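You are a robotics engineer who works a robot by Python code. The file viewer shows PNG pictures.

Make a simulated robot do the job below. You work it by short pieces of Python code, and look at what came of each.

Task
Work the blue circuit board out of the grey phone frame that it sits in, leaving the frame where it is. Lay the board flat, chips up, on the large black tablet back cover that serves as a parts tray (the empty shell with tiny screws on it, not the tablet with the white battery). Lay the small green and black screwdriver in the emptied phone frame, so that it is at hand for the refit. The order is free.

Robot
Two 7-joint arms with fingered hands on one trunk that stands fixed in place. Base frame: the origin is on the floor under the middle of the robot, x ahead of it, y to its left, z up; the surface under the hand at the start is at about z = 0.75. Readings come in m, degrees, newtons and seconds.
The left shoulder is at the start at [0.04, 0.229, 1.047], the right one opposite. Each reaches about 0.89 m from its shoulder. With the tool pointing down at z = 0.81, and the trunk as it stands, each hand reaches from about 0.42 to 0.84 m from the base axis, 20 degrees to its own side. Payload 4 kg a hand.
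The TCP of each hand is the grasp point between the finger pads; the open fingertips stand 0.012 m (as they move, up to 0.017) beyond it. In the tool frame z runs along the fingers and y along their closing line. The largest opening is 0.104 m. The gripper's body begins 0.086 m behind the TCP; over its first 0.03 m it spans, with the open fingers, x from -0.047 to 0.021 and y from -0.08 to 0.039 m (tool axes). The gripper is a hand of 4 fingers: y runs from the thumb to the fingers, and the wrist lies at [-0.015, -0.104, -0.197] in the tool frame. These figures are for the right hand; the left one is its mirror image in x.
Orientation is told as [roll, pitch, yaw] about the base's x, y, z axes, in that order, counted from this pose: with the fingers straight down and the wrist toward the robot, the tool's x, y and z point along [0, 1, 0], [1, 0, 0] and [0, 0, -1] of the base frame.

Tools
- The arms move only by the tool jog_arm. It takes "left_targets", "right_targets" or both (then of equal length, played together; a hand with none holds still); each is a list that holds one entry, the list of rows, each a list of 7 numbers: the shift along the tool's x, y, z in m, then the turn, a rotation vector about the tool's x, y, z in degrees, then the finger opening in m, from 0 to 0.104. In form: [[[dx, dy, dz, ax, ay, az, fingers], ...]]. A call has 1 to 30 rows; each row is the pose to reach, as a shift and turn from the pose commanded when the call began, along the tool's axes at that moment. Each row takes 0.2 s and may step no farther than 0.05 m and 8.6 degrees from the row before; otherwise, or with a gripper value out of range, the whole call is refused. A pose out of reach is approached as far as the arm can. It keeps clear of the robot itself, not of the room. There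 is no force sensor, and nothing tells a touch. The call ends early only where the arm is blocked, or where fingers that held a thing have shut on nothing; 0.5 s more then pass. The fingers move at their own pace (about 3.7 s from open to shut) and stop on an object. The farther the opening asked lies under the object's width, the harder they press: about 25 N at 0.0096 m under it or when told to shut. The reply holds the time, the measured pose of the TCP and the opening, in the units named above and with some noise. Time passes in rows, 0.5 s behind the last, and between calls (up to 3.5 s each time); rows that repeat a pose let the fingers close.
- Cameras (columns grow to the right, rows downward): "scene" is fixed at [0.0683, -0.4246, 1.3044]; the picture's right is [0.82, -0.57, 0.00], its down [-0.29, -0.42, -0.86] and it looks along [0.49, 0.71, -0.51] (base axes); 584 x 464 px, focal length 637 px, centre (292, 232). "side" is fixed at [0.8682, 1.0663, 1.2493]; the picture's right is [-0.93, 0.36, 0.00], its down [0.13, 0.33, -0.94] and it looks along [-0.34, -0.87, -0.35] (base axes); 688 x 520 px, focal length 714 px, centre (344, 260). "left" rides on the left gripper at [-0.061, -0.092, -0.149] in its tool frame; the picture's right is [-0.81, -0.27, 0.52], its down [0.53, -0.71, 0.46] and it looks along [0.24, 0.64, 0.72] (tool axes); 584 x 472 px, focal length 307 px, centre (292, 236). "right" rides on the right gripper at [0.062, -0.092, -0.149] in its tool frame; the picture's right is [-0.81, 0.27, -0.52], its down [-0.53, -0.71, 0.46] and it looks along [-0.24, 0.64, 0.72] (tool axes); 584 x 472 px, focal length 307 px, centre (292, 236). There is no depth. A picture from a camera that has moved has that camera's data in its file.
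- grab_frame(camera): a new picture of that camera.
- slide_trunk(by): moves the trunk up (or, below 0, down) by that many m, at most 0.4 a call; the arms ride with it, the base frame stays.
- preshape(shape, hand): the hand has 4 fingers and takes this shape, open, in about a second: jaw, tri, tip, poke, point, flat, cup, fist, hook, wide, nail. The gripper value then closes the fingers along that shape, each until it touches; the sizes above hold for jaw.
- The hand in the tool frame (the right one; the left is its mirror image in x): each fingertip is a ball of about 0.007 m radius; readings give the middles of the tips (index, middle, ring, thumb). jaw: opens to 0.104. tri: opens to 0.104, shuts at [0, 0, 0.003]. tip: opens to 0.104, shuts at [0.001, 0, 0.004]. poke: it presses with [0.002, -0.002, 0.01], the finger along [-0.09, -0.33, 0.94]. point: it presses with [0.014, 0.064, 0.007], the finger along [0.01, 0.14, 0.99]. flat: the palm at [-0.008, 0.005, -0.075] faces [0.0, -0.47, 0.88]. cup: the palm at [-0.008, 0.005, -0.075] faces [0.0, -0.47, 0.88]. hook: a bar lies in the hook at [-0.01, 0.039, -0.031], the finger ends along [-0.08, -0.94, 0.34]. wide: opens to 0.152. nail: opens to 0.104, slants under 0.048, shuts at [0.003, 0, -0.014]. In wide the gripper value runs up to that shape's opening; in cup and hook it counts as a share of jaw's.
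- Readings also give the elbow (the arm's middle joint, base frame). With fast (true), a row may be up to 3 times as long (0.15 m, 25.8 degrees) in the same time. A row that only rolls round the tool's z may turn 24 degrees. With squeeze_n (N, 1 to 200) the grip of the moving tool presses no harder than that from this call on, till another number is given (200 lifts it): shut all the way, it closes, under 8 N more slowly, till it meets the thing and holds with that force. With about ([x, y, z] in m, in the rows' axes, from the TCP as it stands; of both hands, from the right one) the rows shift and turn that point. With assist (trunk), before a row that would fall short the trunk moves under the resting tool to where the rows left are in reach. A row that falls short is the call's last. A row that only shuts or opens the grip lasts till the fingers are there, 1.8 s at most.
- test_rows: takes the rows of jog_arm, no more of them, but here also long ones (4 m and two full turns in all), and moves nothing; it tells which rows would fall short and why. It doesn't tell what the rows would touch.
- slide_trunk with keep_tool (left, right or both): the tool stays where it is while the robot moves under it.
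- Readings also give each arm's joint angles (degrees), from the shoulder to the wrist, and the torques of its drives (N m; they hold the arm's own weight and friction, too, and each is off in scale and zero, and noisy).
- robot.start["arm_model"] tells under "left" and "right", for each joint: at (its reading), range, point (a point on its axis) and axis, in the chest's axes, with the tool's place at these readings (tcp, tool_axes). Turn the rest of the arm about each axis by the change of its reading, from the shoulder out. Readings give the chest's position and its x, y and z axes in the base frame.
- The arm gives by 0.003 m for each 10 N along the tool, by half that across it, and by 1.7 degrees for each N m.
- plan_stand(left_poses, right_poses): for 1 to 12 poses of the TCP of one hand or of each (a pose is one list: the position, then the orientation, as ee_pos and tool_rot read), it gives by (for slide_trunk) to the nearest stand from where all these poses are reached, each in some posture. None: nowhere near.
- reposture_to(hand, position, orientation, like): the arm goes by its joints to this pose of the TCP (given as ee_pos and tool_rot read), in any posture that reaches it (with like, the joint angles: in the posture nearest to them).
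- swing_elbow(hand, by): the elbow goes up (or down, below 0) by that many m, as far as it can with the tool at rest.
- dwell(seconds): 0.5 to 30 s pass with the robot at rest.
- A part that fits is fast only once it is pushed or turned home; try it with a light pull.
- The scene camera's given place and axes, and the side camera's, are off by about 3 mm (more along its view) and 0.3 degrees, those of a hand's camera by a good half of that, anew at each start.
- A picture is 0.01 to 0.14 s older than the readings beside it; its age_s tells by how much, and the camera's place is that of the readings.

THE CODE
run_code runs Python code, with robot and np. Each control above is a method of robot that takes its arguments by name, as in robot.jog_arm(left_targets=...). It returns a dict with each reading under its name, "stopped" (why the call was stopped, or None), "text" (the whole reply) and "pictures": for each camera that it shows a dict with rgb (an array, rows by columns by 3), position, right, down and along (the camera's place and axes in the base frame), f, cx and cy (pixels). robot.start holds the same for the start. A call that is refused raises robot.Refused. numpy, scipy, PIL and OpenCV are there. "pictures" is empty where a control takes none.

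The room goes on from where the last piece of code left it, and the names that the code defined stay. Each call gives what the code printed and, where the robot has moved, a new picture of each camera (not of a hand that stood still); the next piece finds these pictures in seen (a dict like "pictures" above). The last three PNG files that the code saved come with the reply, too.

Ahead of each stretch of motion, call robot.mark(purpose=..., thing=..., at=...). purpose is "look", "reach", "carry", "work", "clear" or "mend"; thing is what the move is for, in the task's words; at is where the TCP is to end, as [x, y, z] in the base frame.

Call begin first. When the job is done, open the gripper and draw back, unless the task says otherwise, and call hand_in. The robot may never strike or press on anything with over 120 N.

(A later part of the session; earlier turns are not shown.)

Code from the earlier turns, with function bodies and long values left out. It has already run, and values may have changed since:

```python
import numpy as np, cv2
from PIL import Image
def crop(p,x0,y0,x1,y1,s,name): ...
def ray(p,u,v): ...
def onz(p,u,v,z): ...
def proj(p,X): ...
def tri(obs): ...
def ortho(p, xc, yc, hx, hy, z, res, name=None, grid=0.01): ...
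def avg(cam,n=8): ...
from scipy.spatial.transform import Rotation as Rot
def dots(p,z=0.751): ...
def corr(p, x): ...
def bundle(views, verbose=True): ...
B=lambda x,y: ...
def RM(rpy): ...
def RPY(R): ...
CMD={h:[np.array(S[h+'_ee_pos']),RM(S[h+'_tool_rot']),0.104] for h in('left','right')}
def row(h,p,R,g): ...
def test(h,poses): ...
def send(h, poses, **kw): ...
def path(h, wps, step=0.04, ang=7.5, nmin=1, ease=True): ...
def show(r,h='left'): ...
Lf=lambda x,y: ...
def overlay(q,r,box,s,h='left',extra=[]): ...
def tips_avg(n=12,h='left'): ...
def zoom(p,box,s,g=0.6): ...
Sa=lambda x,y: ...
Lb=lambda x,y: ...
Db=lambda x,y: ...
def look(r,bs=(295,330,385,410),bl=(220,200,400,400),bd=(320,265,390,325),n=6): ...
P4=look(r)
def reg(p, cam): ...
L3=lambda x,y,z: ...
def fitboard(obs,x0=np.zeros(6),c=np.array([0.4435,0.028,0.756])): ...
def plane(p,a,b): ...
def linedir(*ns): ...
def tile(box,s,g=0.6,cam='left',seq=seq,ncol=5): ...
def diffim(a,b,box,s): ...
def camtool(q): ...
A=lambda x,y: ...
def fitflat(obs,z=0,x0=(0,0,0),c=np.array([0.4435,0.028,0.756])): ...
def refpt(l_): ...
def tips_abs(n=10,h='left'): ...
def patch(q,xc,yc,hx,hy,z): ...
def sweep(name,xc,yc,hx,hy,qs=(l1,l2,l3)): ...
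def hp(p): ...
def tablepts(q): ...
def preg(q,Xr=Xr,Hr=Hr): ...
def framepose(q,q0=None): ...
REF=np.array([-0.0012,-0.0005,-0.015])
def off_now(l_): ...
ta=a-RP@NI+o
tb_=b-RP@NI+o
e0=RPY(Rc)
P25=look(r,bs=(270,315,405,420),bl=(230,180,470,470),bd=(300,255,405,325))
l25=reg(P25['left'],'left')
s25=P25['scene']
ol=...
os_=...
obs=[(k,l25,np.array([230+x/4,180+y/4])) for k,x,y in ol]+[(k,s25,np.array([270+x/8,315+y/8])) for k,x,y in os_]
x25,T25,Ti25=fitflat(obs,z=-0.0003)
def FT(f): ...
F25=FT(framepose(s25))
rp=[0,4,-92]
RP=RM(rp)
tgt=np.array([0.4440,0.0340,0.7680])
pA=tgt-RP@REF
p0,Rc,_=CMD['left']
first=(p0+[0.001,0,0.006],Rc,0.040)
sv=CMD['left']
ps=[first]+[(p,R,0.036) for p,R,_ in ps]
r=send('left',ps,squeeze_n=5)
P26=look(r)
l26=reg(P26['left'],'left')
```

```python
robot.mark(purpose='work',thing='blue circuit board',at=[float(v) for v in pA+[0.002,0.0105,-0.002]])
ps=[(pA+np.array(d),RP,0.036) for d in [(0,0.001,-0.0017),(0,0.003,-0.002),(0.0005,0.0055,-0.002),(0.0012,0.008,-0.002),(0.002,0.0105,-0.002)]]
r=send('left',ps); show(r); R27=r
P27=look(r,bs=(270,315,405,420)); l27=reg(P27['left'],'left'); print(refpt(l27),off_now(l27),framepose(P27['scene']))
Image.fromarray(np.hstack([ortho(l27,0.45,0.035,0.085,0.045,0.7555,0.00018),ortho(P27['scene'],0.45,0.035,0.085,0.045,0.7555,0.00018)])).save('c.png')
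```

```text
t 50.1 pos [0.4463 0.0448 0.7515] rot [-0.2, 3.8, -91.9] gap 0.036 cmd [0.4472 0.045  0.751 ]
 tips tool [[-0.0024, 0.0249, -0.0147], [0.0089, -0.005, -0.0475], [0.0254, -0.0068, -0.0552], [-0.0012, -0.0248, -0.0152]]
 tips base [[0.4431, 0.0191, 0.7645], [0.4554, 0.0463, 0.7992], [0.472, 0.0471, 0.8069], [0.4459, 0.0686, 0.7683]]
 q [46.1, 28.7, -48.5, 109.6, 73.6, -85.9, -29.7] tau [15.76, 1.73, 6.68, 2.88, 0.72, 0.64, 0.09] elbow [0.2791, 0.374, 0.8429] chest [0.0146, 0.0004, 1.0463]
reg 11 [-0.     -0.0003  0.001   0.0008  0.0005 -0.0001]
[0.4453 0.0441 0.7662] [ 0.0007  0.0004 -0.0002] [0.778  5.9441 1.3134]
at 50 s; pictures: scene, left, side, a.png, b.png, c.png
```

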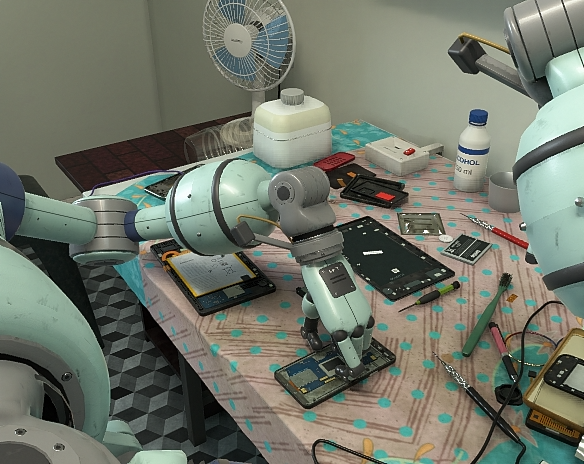

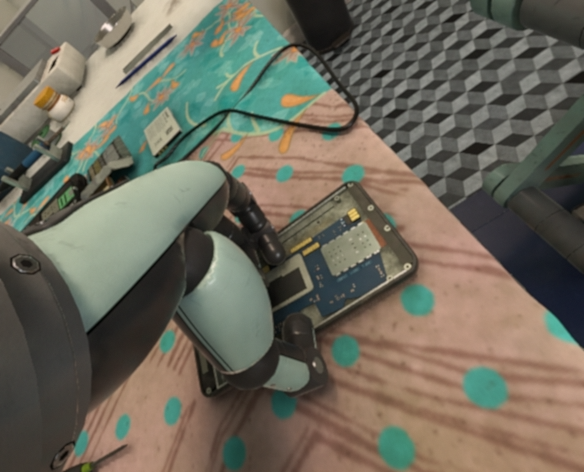

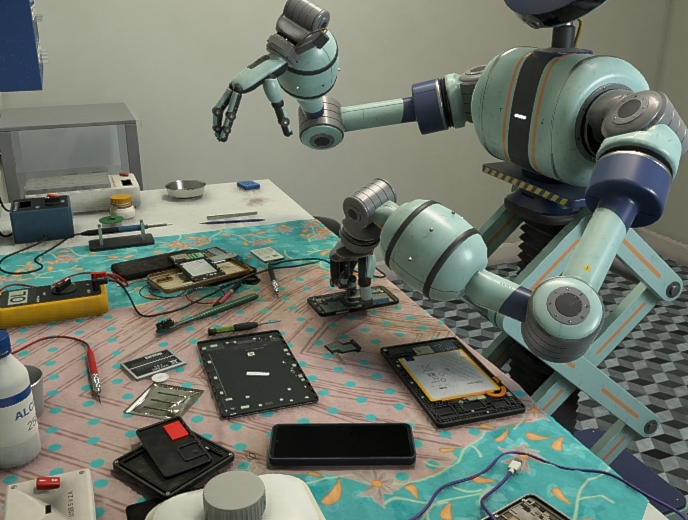

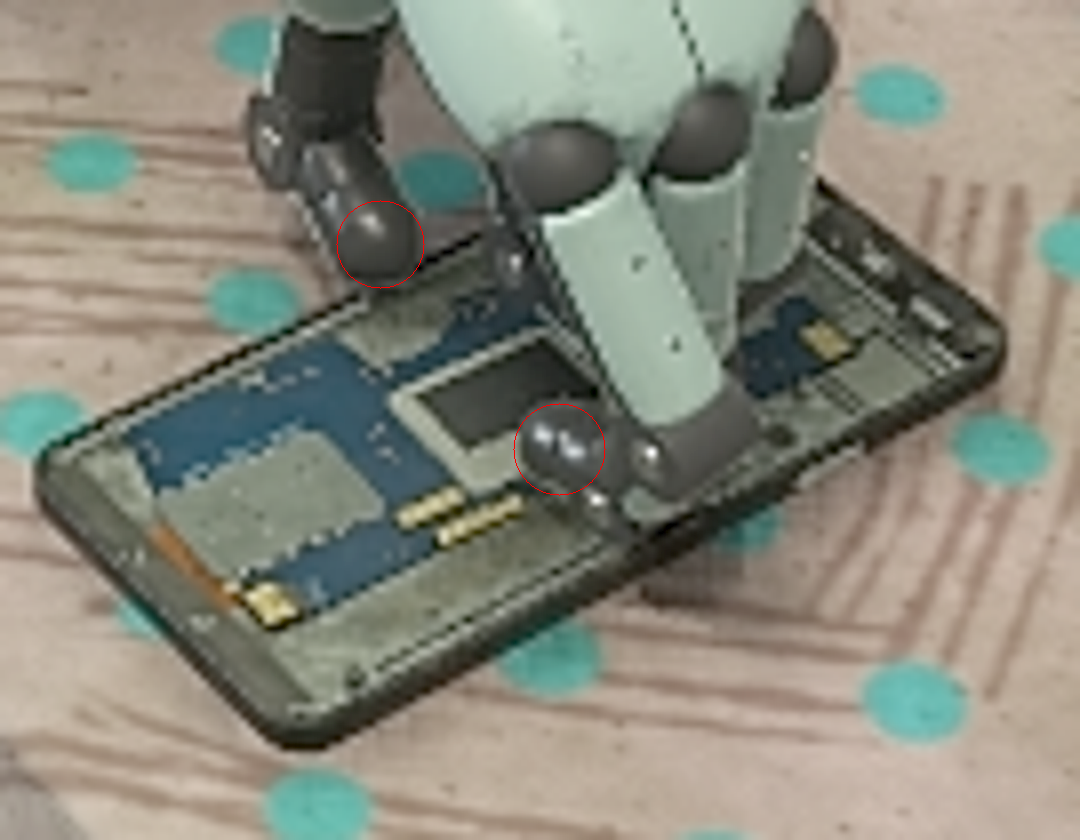

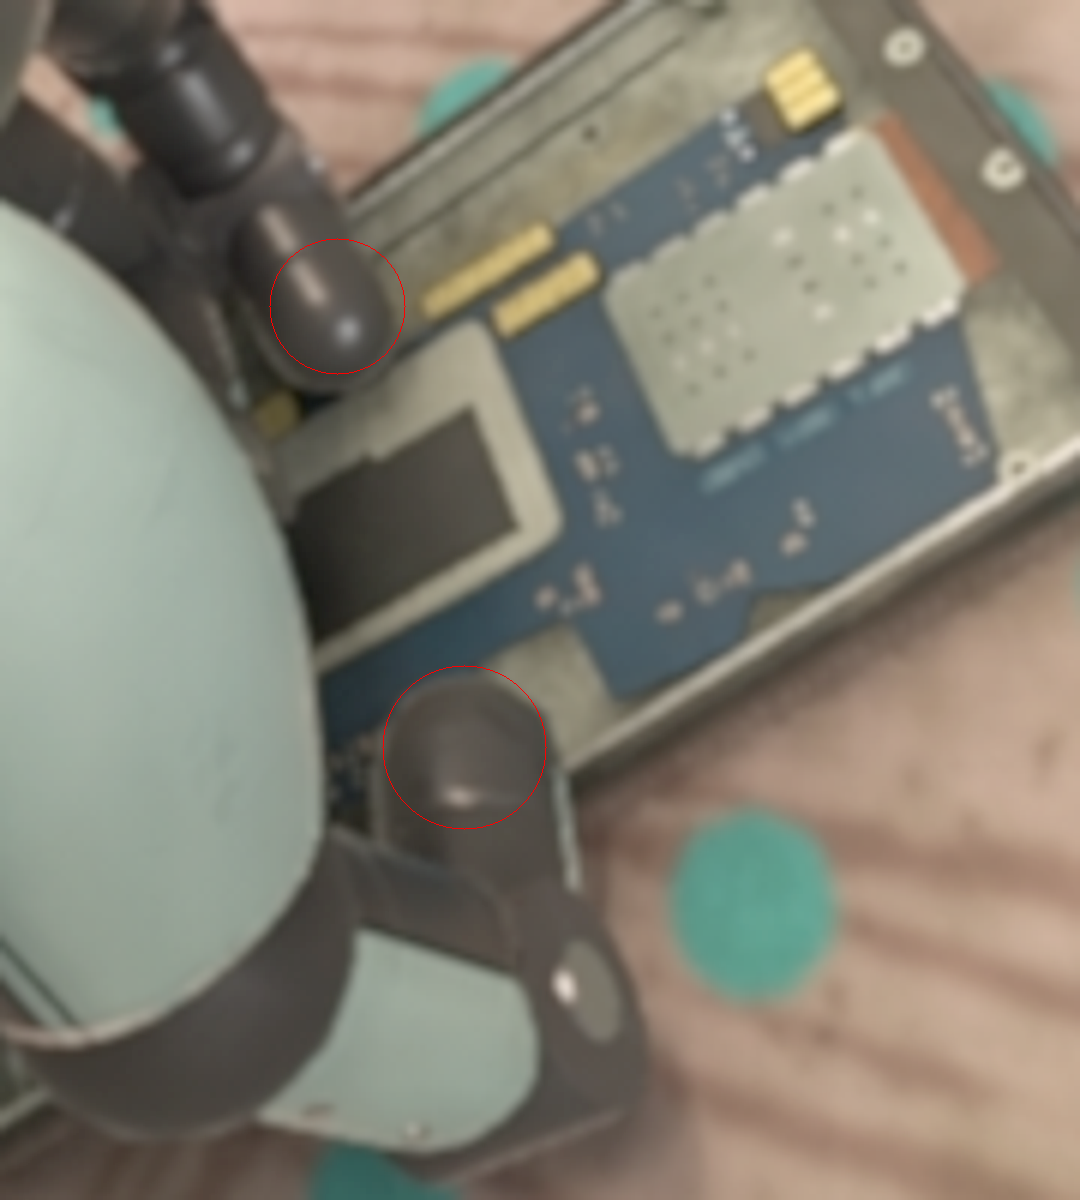

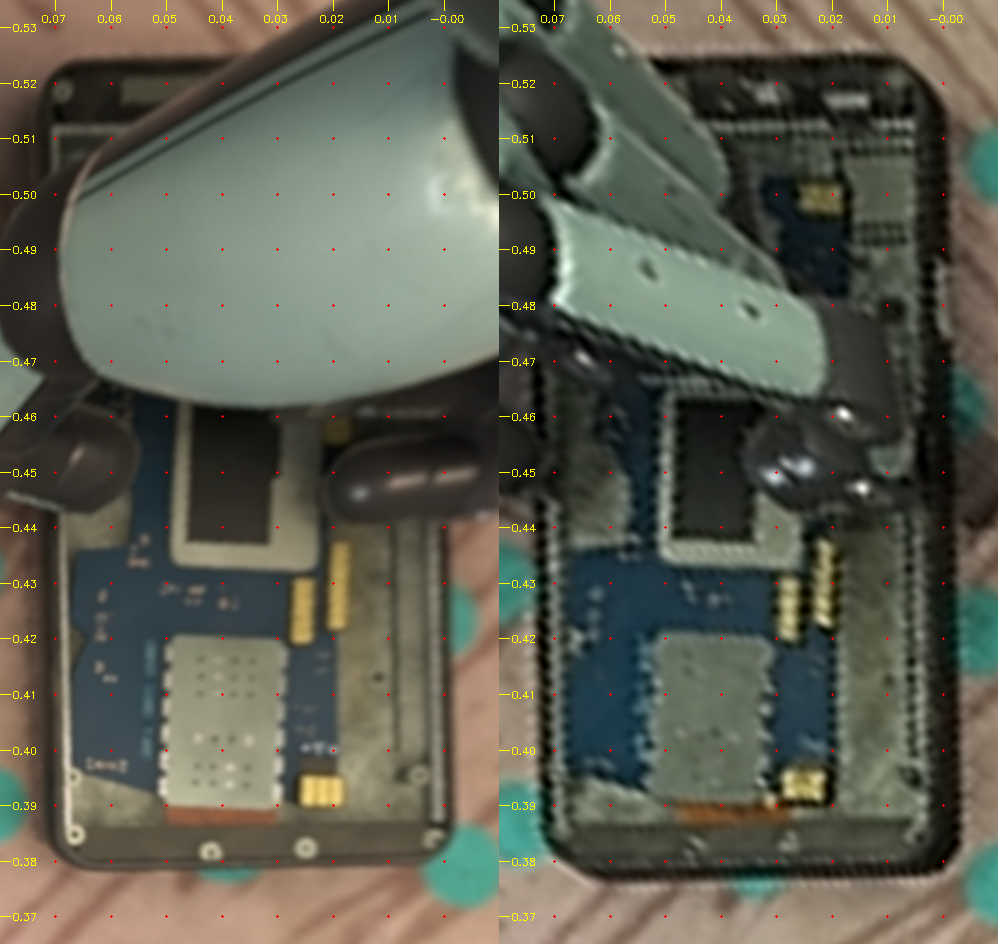

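```python
s27=P27['scene']
ol=[('chip c',472,406),('chip c1',521,531),('gold near',802,91),('gold long',488,271),('gold short',546,295),('h1',783,236),('h2',824,312),('h3',872,217)]
os_=[('gold near',272,604),('gold long',481,521),('gold short',431,508),('gold far',827,340),('chip c',468,449),('chip c1',415,392)]
obs=[(k,l27,np.array([220+x/6,200+y/6])) for k,x,y in ol]+[(k,s27,np.array([270+x/8,315+y/8])) for k,x,y in os_]
x27,T27,Ti27=fitflat(obs,z=-0.0003)
rp=[-1.5,0.7,-90.8+np.degrees(x27[2])]; RG=RM(rp)
tgt=T27([0.4570,0.0257,0.756]); tgt[2]=0.7620
pG=tgt-RG@REF+[0.0008,0.0004,0]; print(tgt,pG,rp)
robot.mark(purpose='reach',thing='blue circuit board',at=[float(v) for v in pG])
p0,Rc,_=CMD['left']; e0=RPY(Rc); ps=[]
for t,z in ((0.1,0.7545),(0.55,0.7555),(0.95,0.754),(1,0.751),(1,0.7485),(1,pG[2])):
    q=p0+(pG-p0)*t; q[2]=z; ps.append((q,RM(e0+(np.array(rp)-e0)*t),0.036))
r=send('left',ps); show(r); R28=r
P28=look(r,bs=(300,320,390,400)); l28=reg(P28['left'],'left'); print(refpt(l28),Ti27(refpt(l28)))
```

```text
shift [-0.0012  0.0096] yaw -2.6473040464189035 rms 0.35857380694110486
[0.4557 0.0346 0.762 ] [0.4573 0.0347 0.747 ] [-1.5, 0.7, np.float64(-93.4473040464189)]
t 51.4 pos [0.4568 0.0341 0.7484] rot [-1.3, 0.6, -93.4] gap 0.0366 cmd [0.4573 0.0347 0.747 ]
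 tips tool [[-0.0024, 0.0249, -0.0147], [0.0089, -0.005, -0.0475], [0.0254, -0.0068, -0.0552], [-0.0012, -0.0248, -0.0152]]
 tips base [[0.4533, 0.0092, 0.7629], [0.467, 0.038, 0.7957], [0.4838, 0.0387, 0.8031], [0.4574, 0.0587, 0.7639]]
 q [46.0, 27.1, -47.6, 105.3, 76.2, -84.4, -33.9] tau [15.99, 1.61, 6.27, 3.5, 0.55, 0.6, 0.01] elbow [0.2804, 0.3683, 0.8413] chest [0.0146, 0.0004, 1.0463]
reg 10 [ 0.0011  0.0006 -0.0001  0.0001  0.0022  0.0011]
[0.4561 0.0347 0.7631] [0.4574 0.0258 0.7634]
at 51 s; pictures: scene, left, side, a.png, b.png, c.png
```

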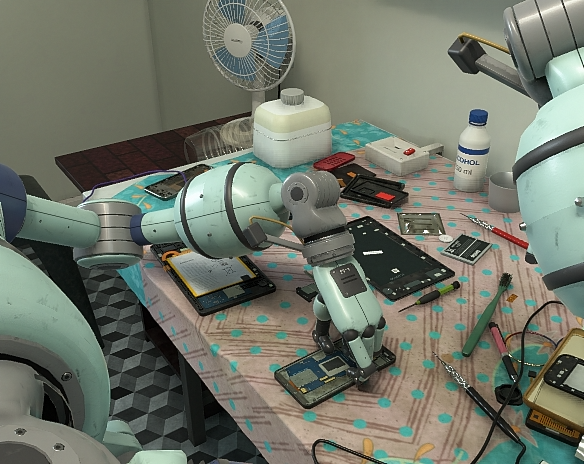

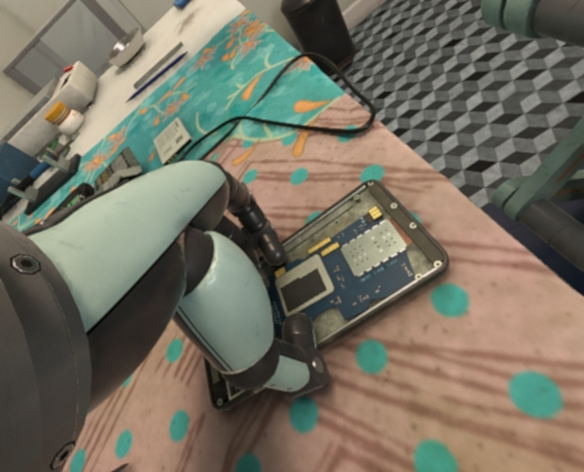

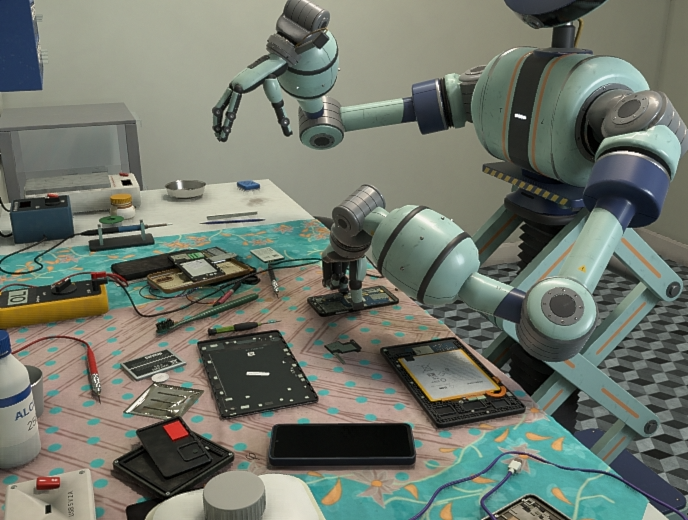

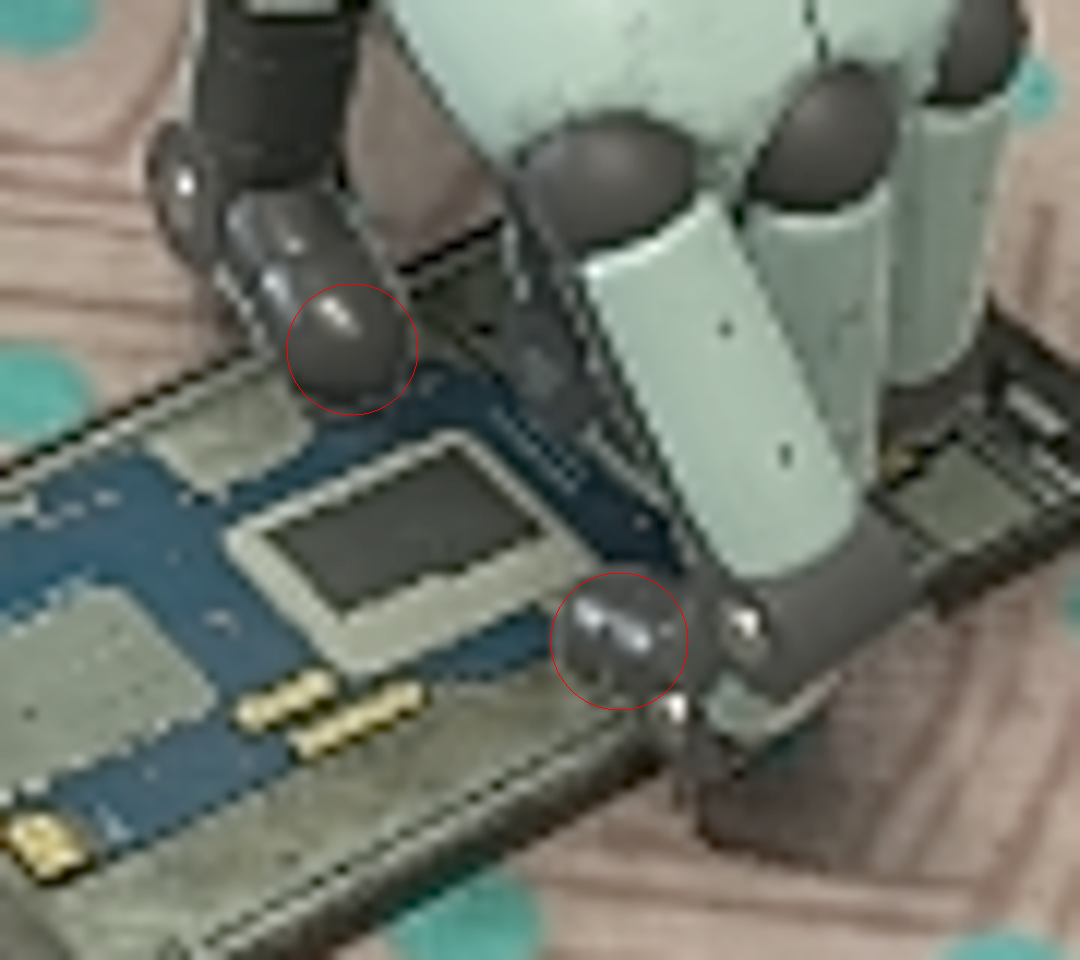

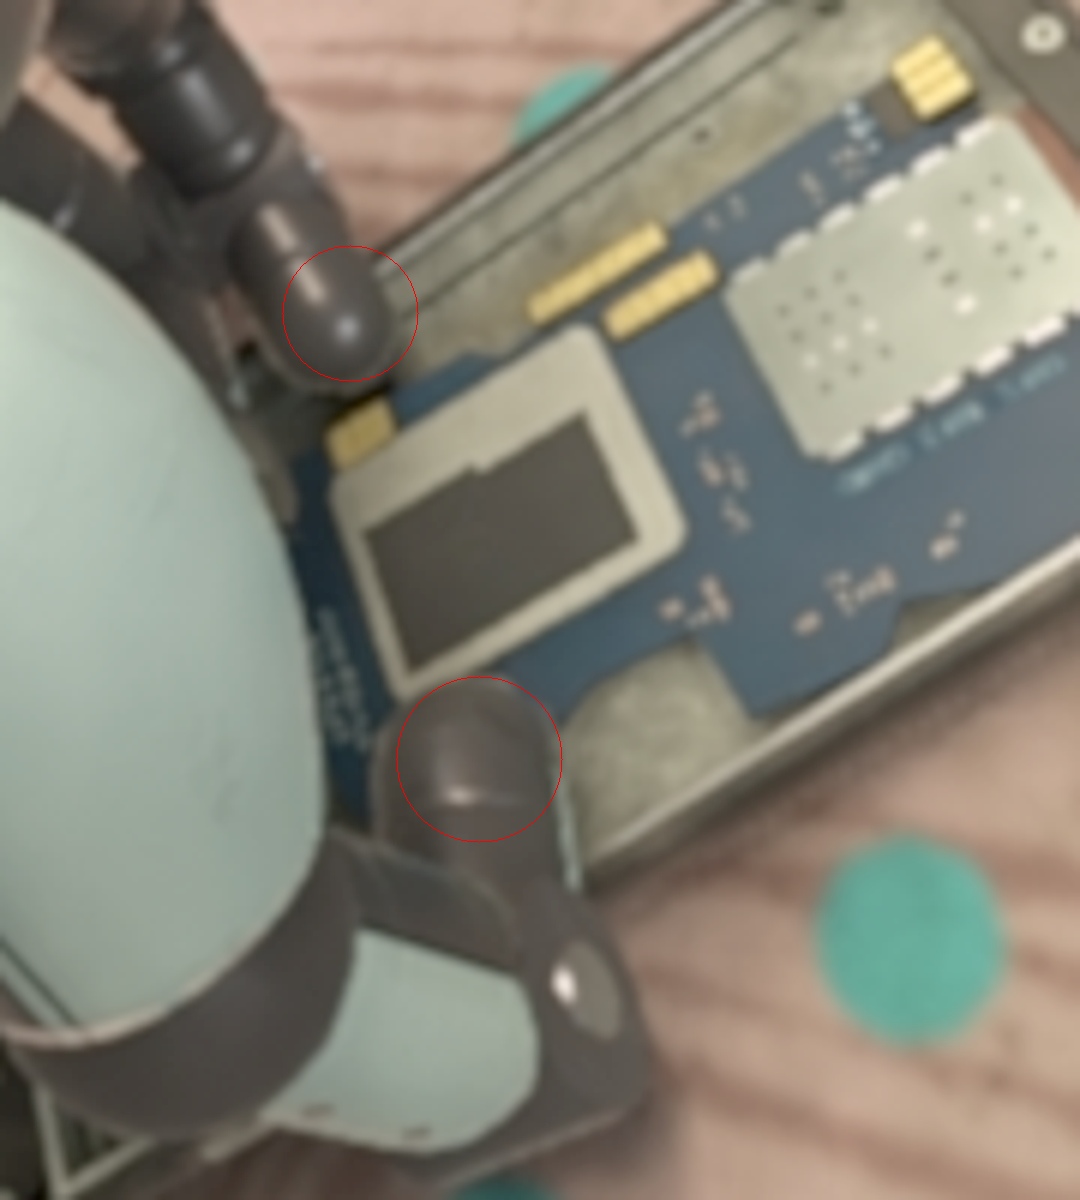

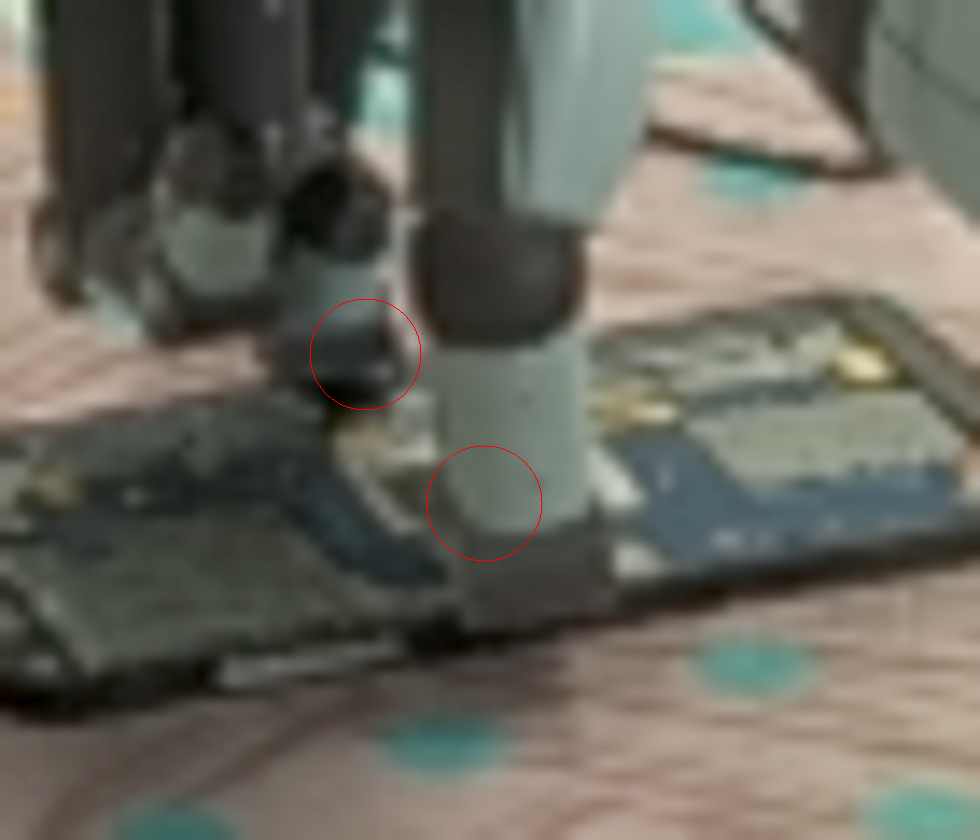

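```python
pG2=pG+[0,0,-0.0003]
r=send('left',[(pG2,RG,0.023),(pG2,RG,0.023)],squeeze_n=5); show(r); R29=r
P29=look(r,bs=(300,320,390,400)); l29=reg(P29['left'],'left'); print(refpt(l29),Ti27(refpt(l29)))
Image.fromarray(np.hstack([diffim(P29,P4,(235,200,335,390),6),diffim(P29,P28,(235,200,335,390),6)])).save('c.png')
```

```text
t 52.9 pos [0.4565 0.0337 0.7482] rot [-1.3, 0.5, -93.4] gap 0.0282 cmd [0.4573 0.0347 0.7467]
 tips tool [[-0.0019, 0.0213, -0.0134], [0.0089, -0.003, -0.0533], [0.0257, -0.0075, -0.0615], [-0.0018, -0.0217, -0.0166]]
 tips base [[0.4536, 0.0124, 0.7615], [0.4667, 0.0356, 0.8013], [0.484, 0.039, 0.8092], [0.4564, 0.0553, 0.765]]
 q [45.9, 27.1, -47.6, 105.3, 76.2, -84.3, -34.0] tau [15.84, 2.09, 6.13, 3.05, 0.51, 0.24, 0.09] elbow [0.2804, 0.3683, 0.8413] chest [0.0145, 0.0003, 1.0463]
reg 10 [ 0.0011  0.0006 -0.0001  0.0001  0.0019  0.001 ]
[0.456  0.0343 0.7628] [0.4573 0.0253 0.7631]
at 53 s; pictures: scene, left, side, a.png, b.png, c.png
```

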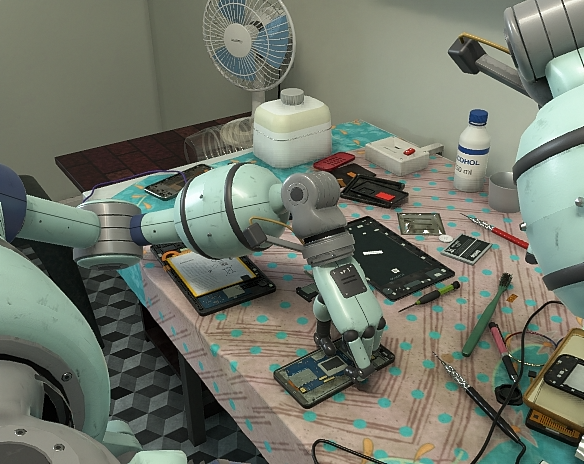

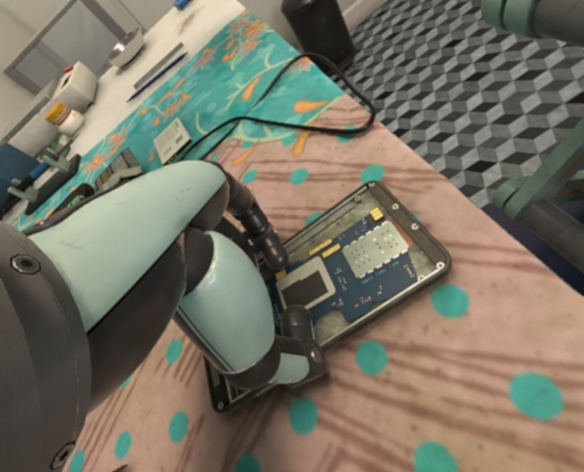

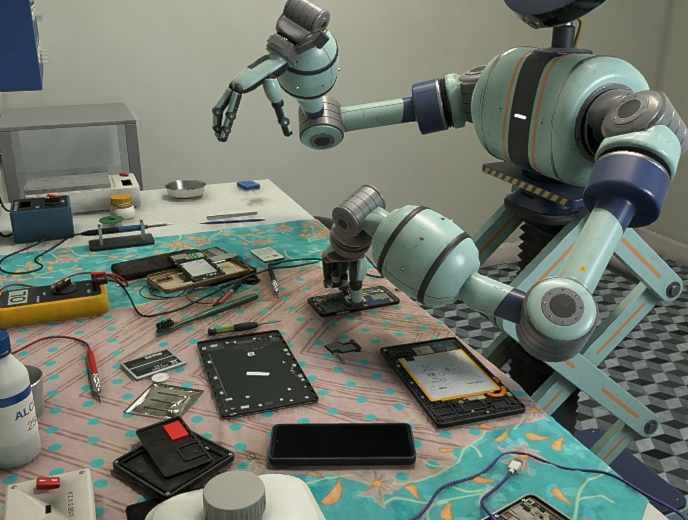

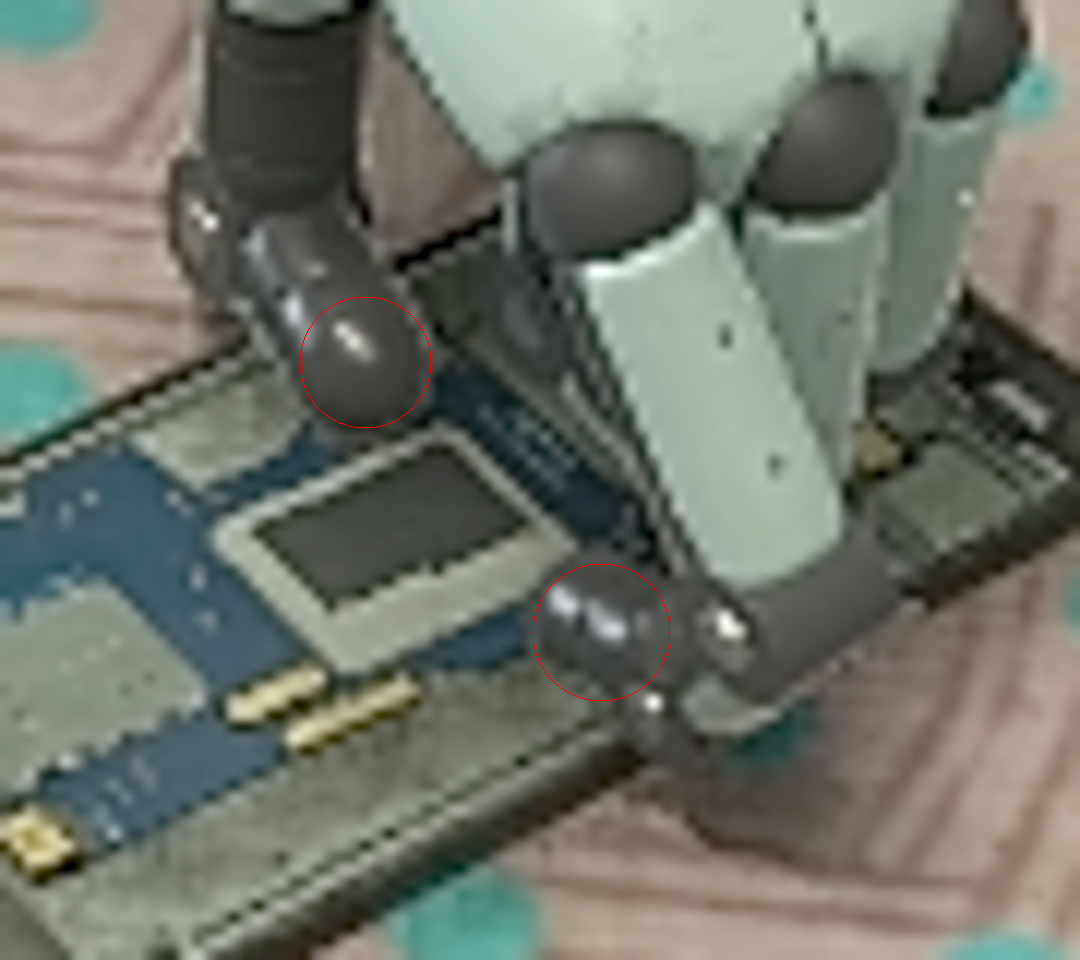

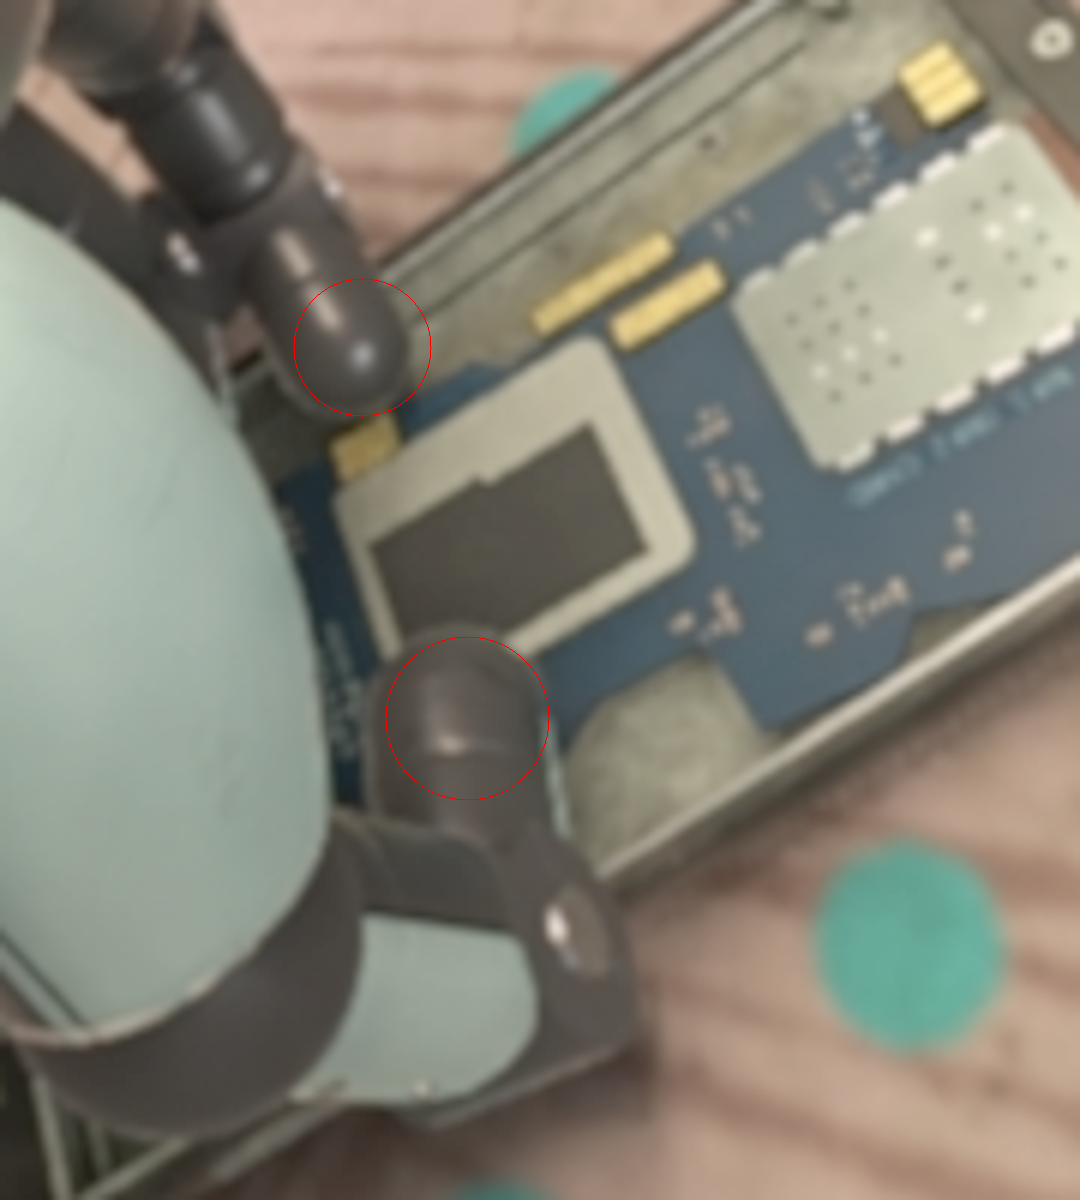

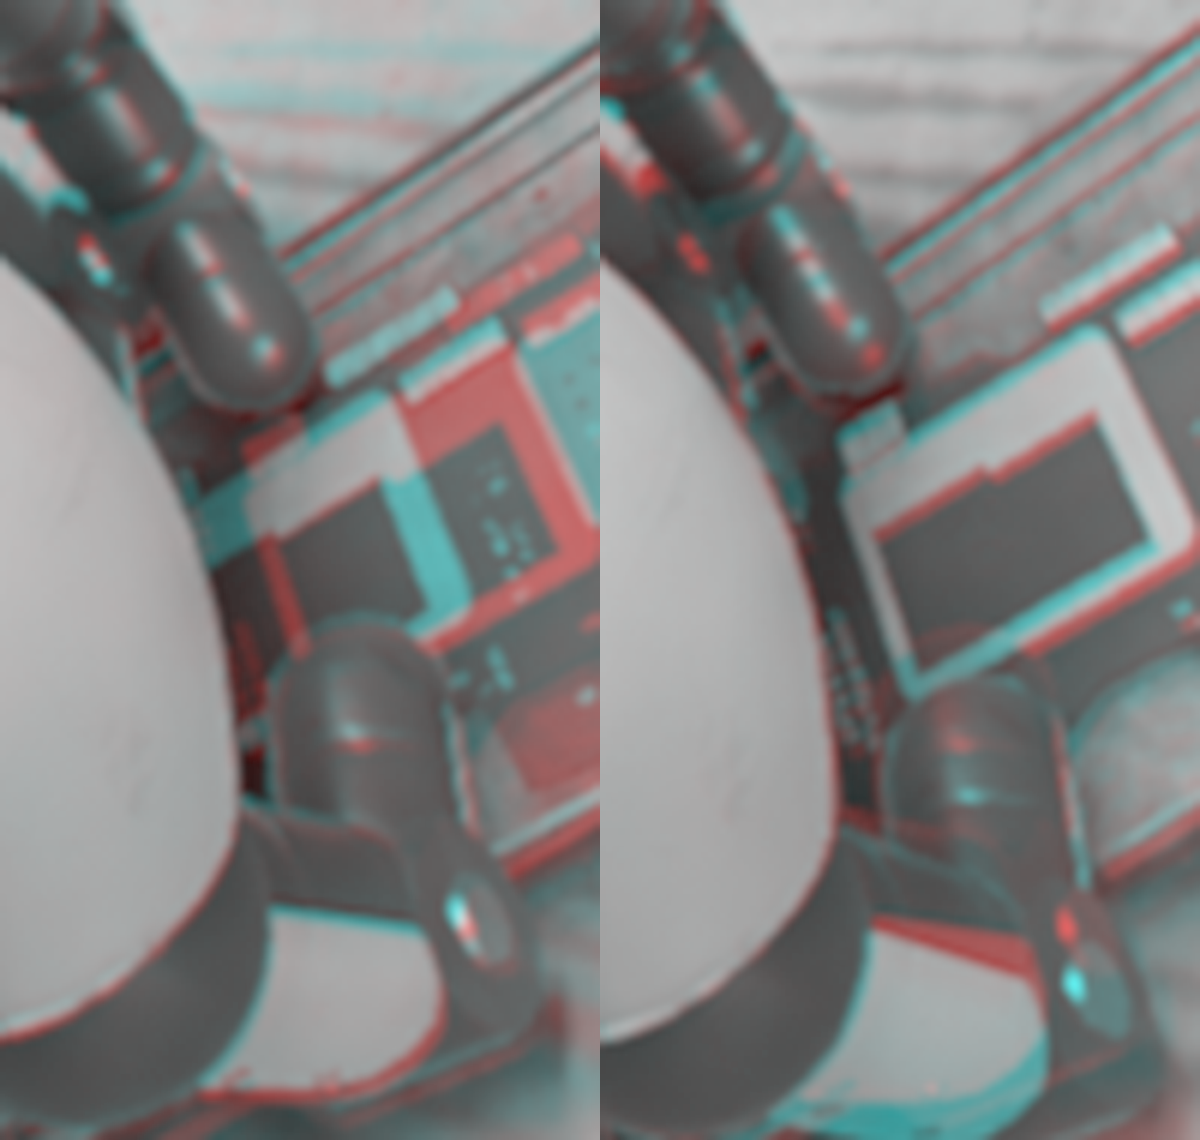

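```python
robot.mark(purpose='work',thing='blue circuit board',at=[float(v) for v in pG2+[0,0,0.011]])
r=send('left',[(pG2+[0,-0.0005,dz],RG,0.023) for dz in (0.002,0.006,0.011)],squeeze_n=5); show(r); R30=r
P30=look(r,bs=(270,315,405,420),bl=(200,170,460,420),bd=(300,255,405,325)); l30=reg(P30['left'],'left'); print(refpt(l30),framepose(P30['scene']))
```

```text
t 54.0 pos [0.4565 0.0348 0.7575] rot [-1.3, 0.6, -93.4] gap 0.0275 cmd [0.4573 0.0342 0.7577]
 tips tool [[-0.0019, 0.0213, -0.0134], [0.0091, -0.002, -0.0568], [0.0241, -0.0052, -0.0639], [-0.0017, -0.0212, -0.015]]
 tips base [[0.4536, 0.0135, 0.7707], [0.467, 0.0356, 0.8141], [0.4823, 0.0378, 0.8209], [0.4564, 0.0559, 0.7728]]
 q [46.8, 26.9, -47.3, 105.8, 76.8, -85.2, -33.0] tau [17.67, 0.86, 6.72, 3.34, 0.77, 0.73, 0.21] elbow [0.2838, 0.3635, 0.8459] chest [0.0146, 0.0004, 1.0463]
reg 11 [ 0.0011  0.0004 -0.0003  0.0004  0.0016  0.0014]
[0.4559 0.034  0.7726] [1.1191 8.1612 1.9   ]
at 54 s; pictures: scene, left, side, a.png, b.png, c.png
```

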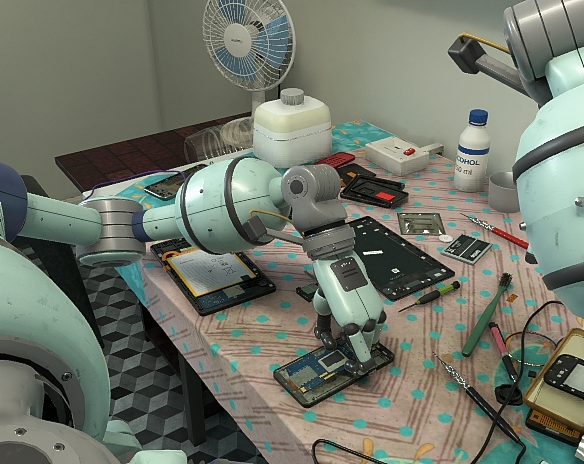

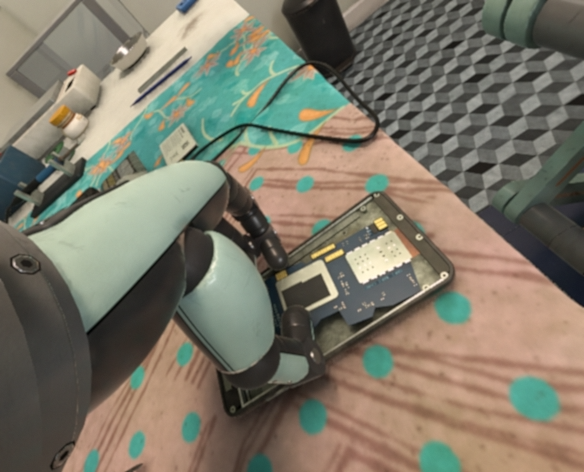

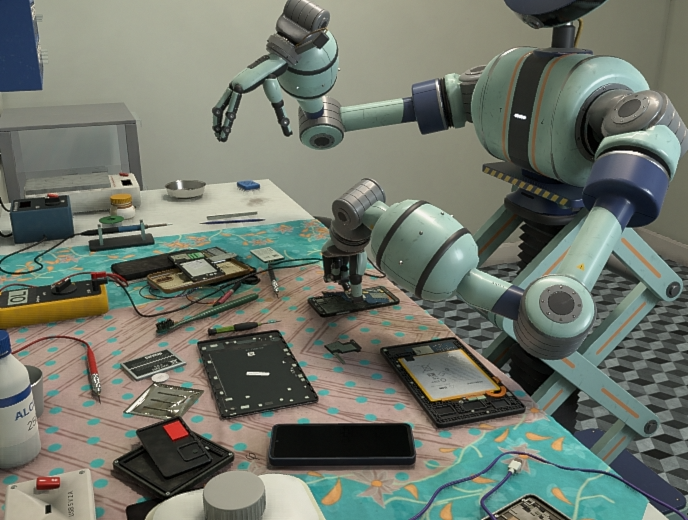

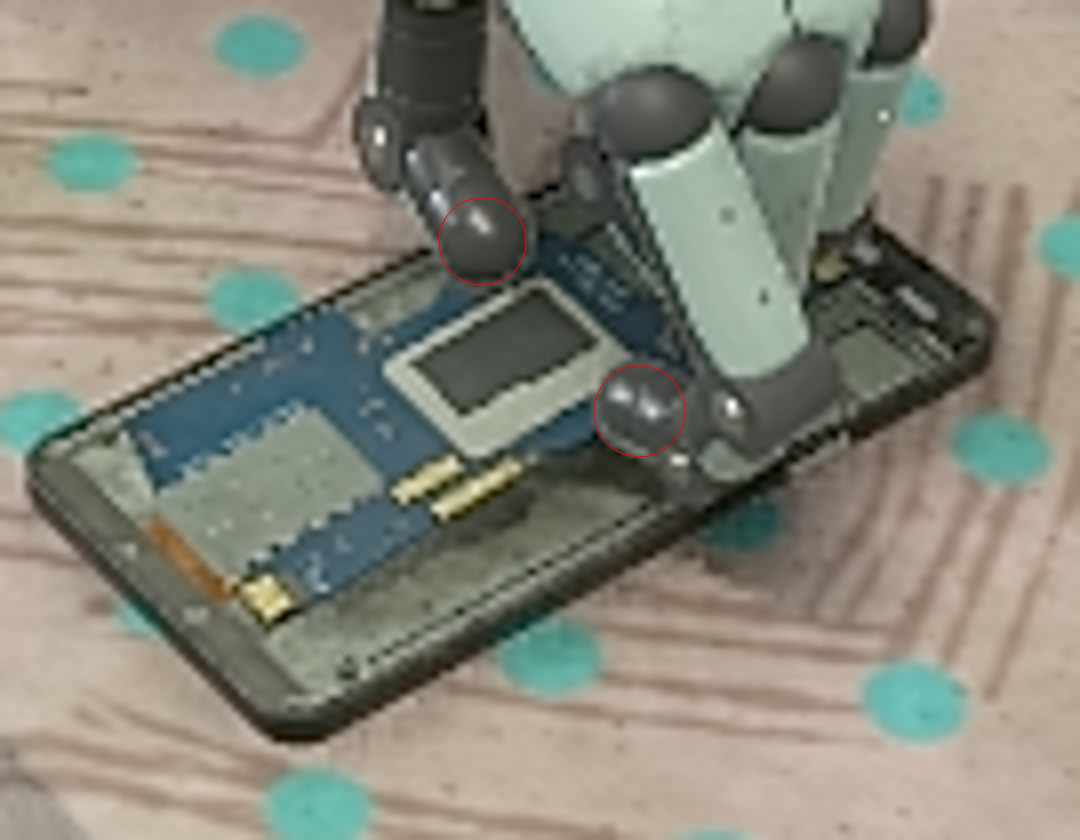

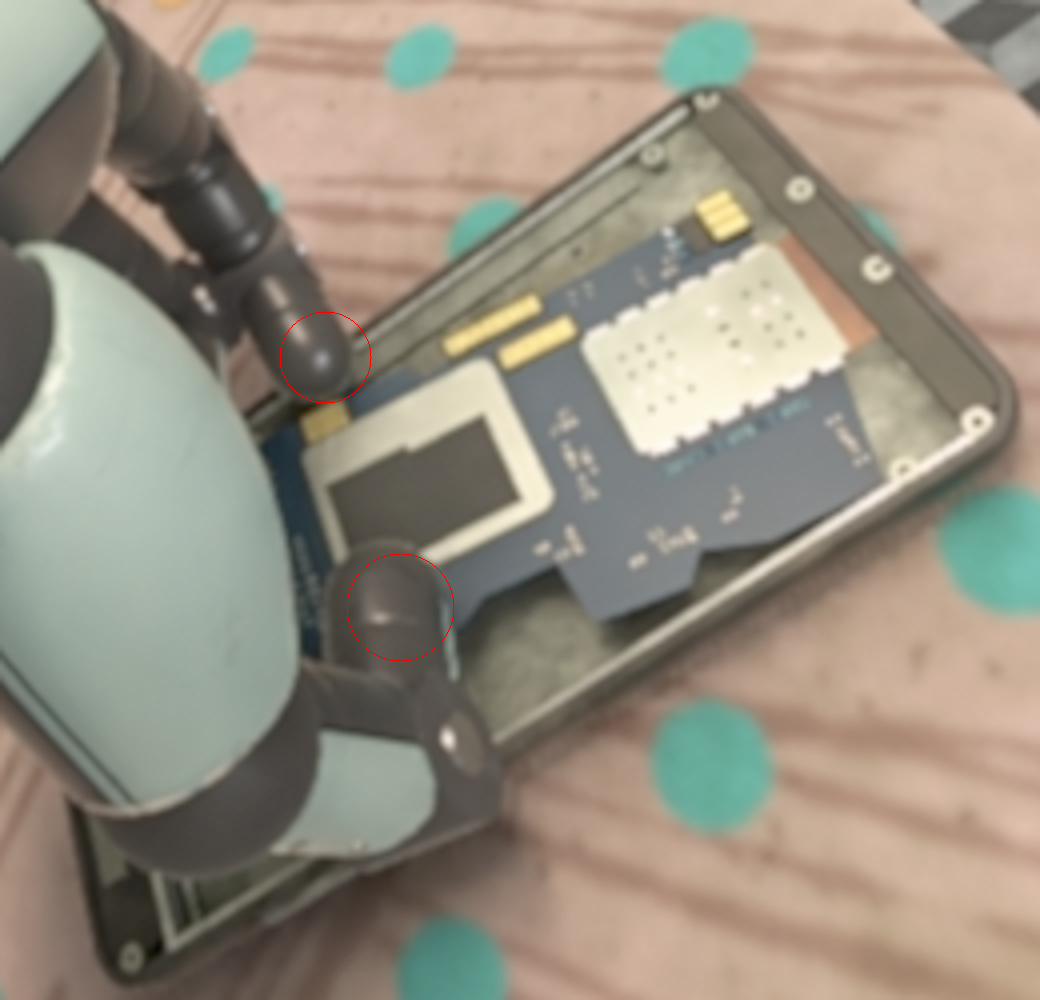

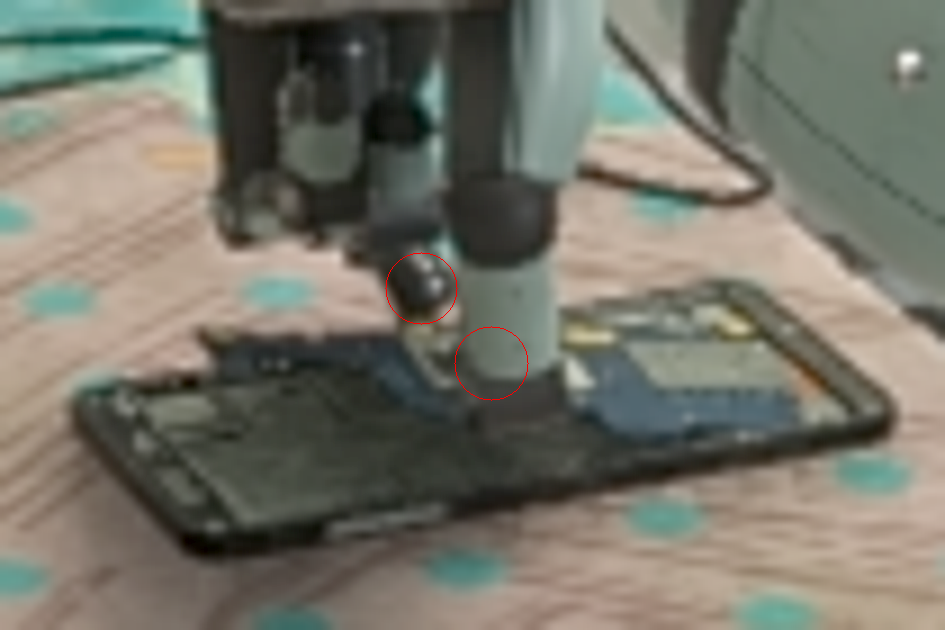

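```python
p0,Rc,_=CMD['left']; yaw=RPY(Rc)[2]
pE=np.array([p0[0]+0.100,p0[1]-0.003,0.7497])
robot.mark(purpose='work',thing='blue circuit board',at=[float(v) for v in pE])
ps=[]
for t in (0.04,0.13,0.26,0.40,0.54,0.68,0.81,0.92,0.98):
    ps.append((p0+[0.100*t,-0.003*min(1,3*t),0.004*t],Rc,0.023))
for z,ro in ((0.7595,-1.5),(0.7555,-2.5),(0.752,-4.5),(0.7497,-6)):
    ps.append((np.array([pE[0],pE[1],z]),RM([ro,0.7,yaw]),0.023))
r=send('left',ps,squeeze_n=5); show(r); R31=r
P31=look(r,bs=(270,270,450,420),bl=(200,150,540,420),bd=(230,255,405,340)); l31=reg(P31['left'],'left'); print(refpt(l31),framepose(P31['scene']))
```

```text
t 57.1 pos [0.5573 0.0311 0.7495] rot [-6.1, 0.6, -93.6] gap 0.0275 cmd [0.5573 0.0312 0.7497]
 tips tool [[-0.0019, 0.0213, -0.0134], [0.0091, -0.002, -0.0568], [0.0241, -0.0052, -0.0639], [-0.0017, -0.0212, -0.015]]
 tips base [[0.5555, 0.0097, 0.7628], [0.5724, 0.0316, 0.805], [0.5883, 0.0337, 0.8105], [0.5585, 0.0521, 0.7648]]
 q [56.9, 16.8, -47.4, 74.4, 80.9, -87.9, -48.4] tau [21.05, -0.98, 6.11, 4.76, 0.81, 0.59, 0.21] elbow [0.3339, 0.3071, 0.8789] chest [0.0147, 0.0004, 1.0463]
reg 10 [-0.001  -0.0009 -0.0001  0.0002  0.003   0.0016]
[0.5578 0.0313 0.7646] [0.4583 7.8561 1.6922]
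at 57 s; pictures: scene, left, side, a.png, b.png, c.png
```

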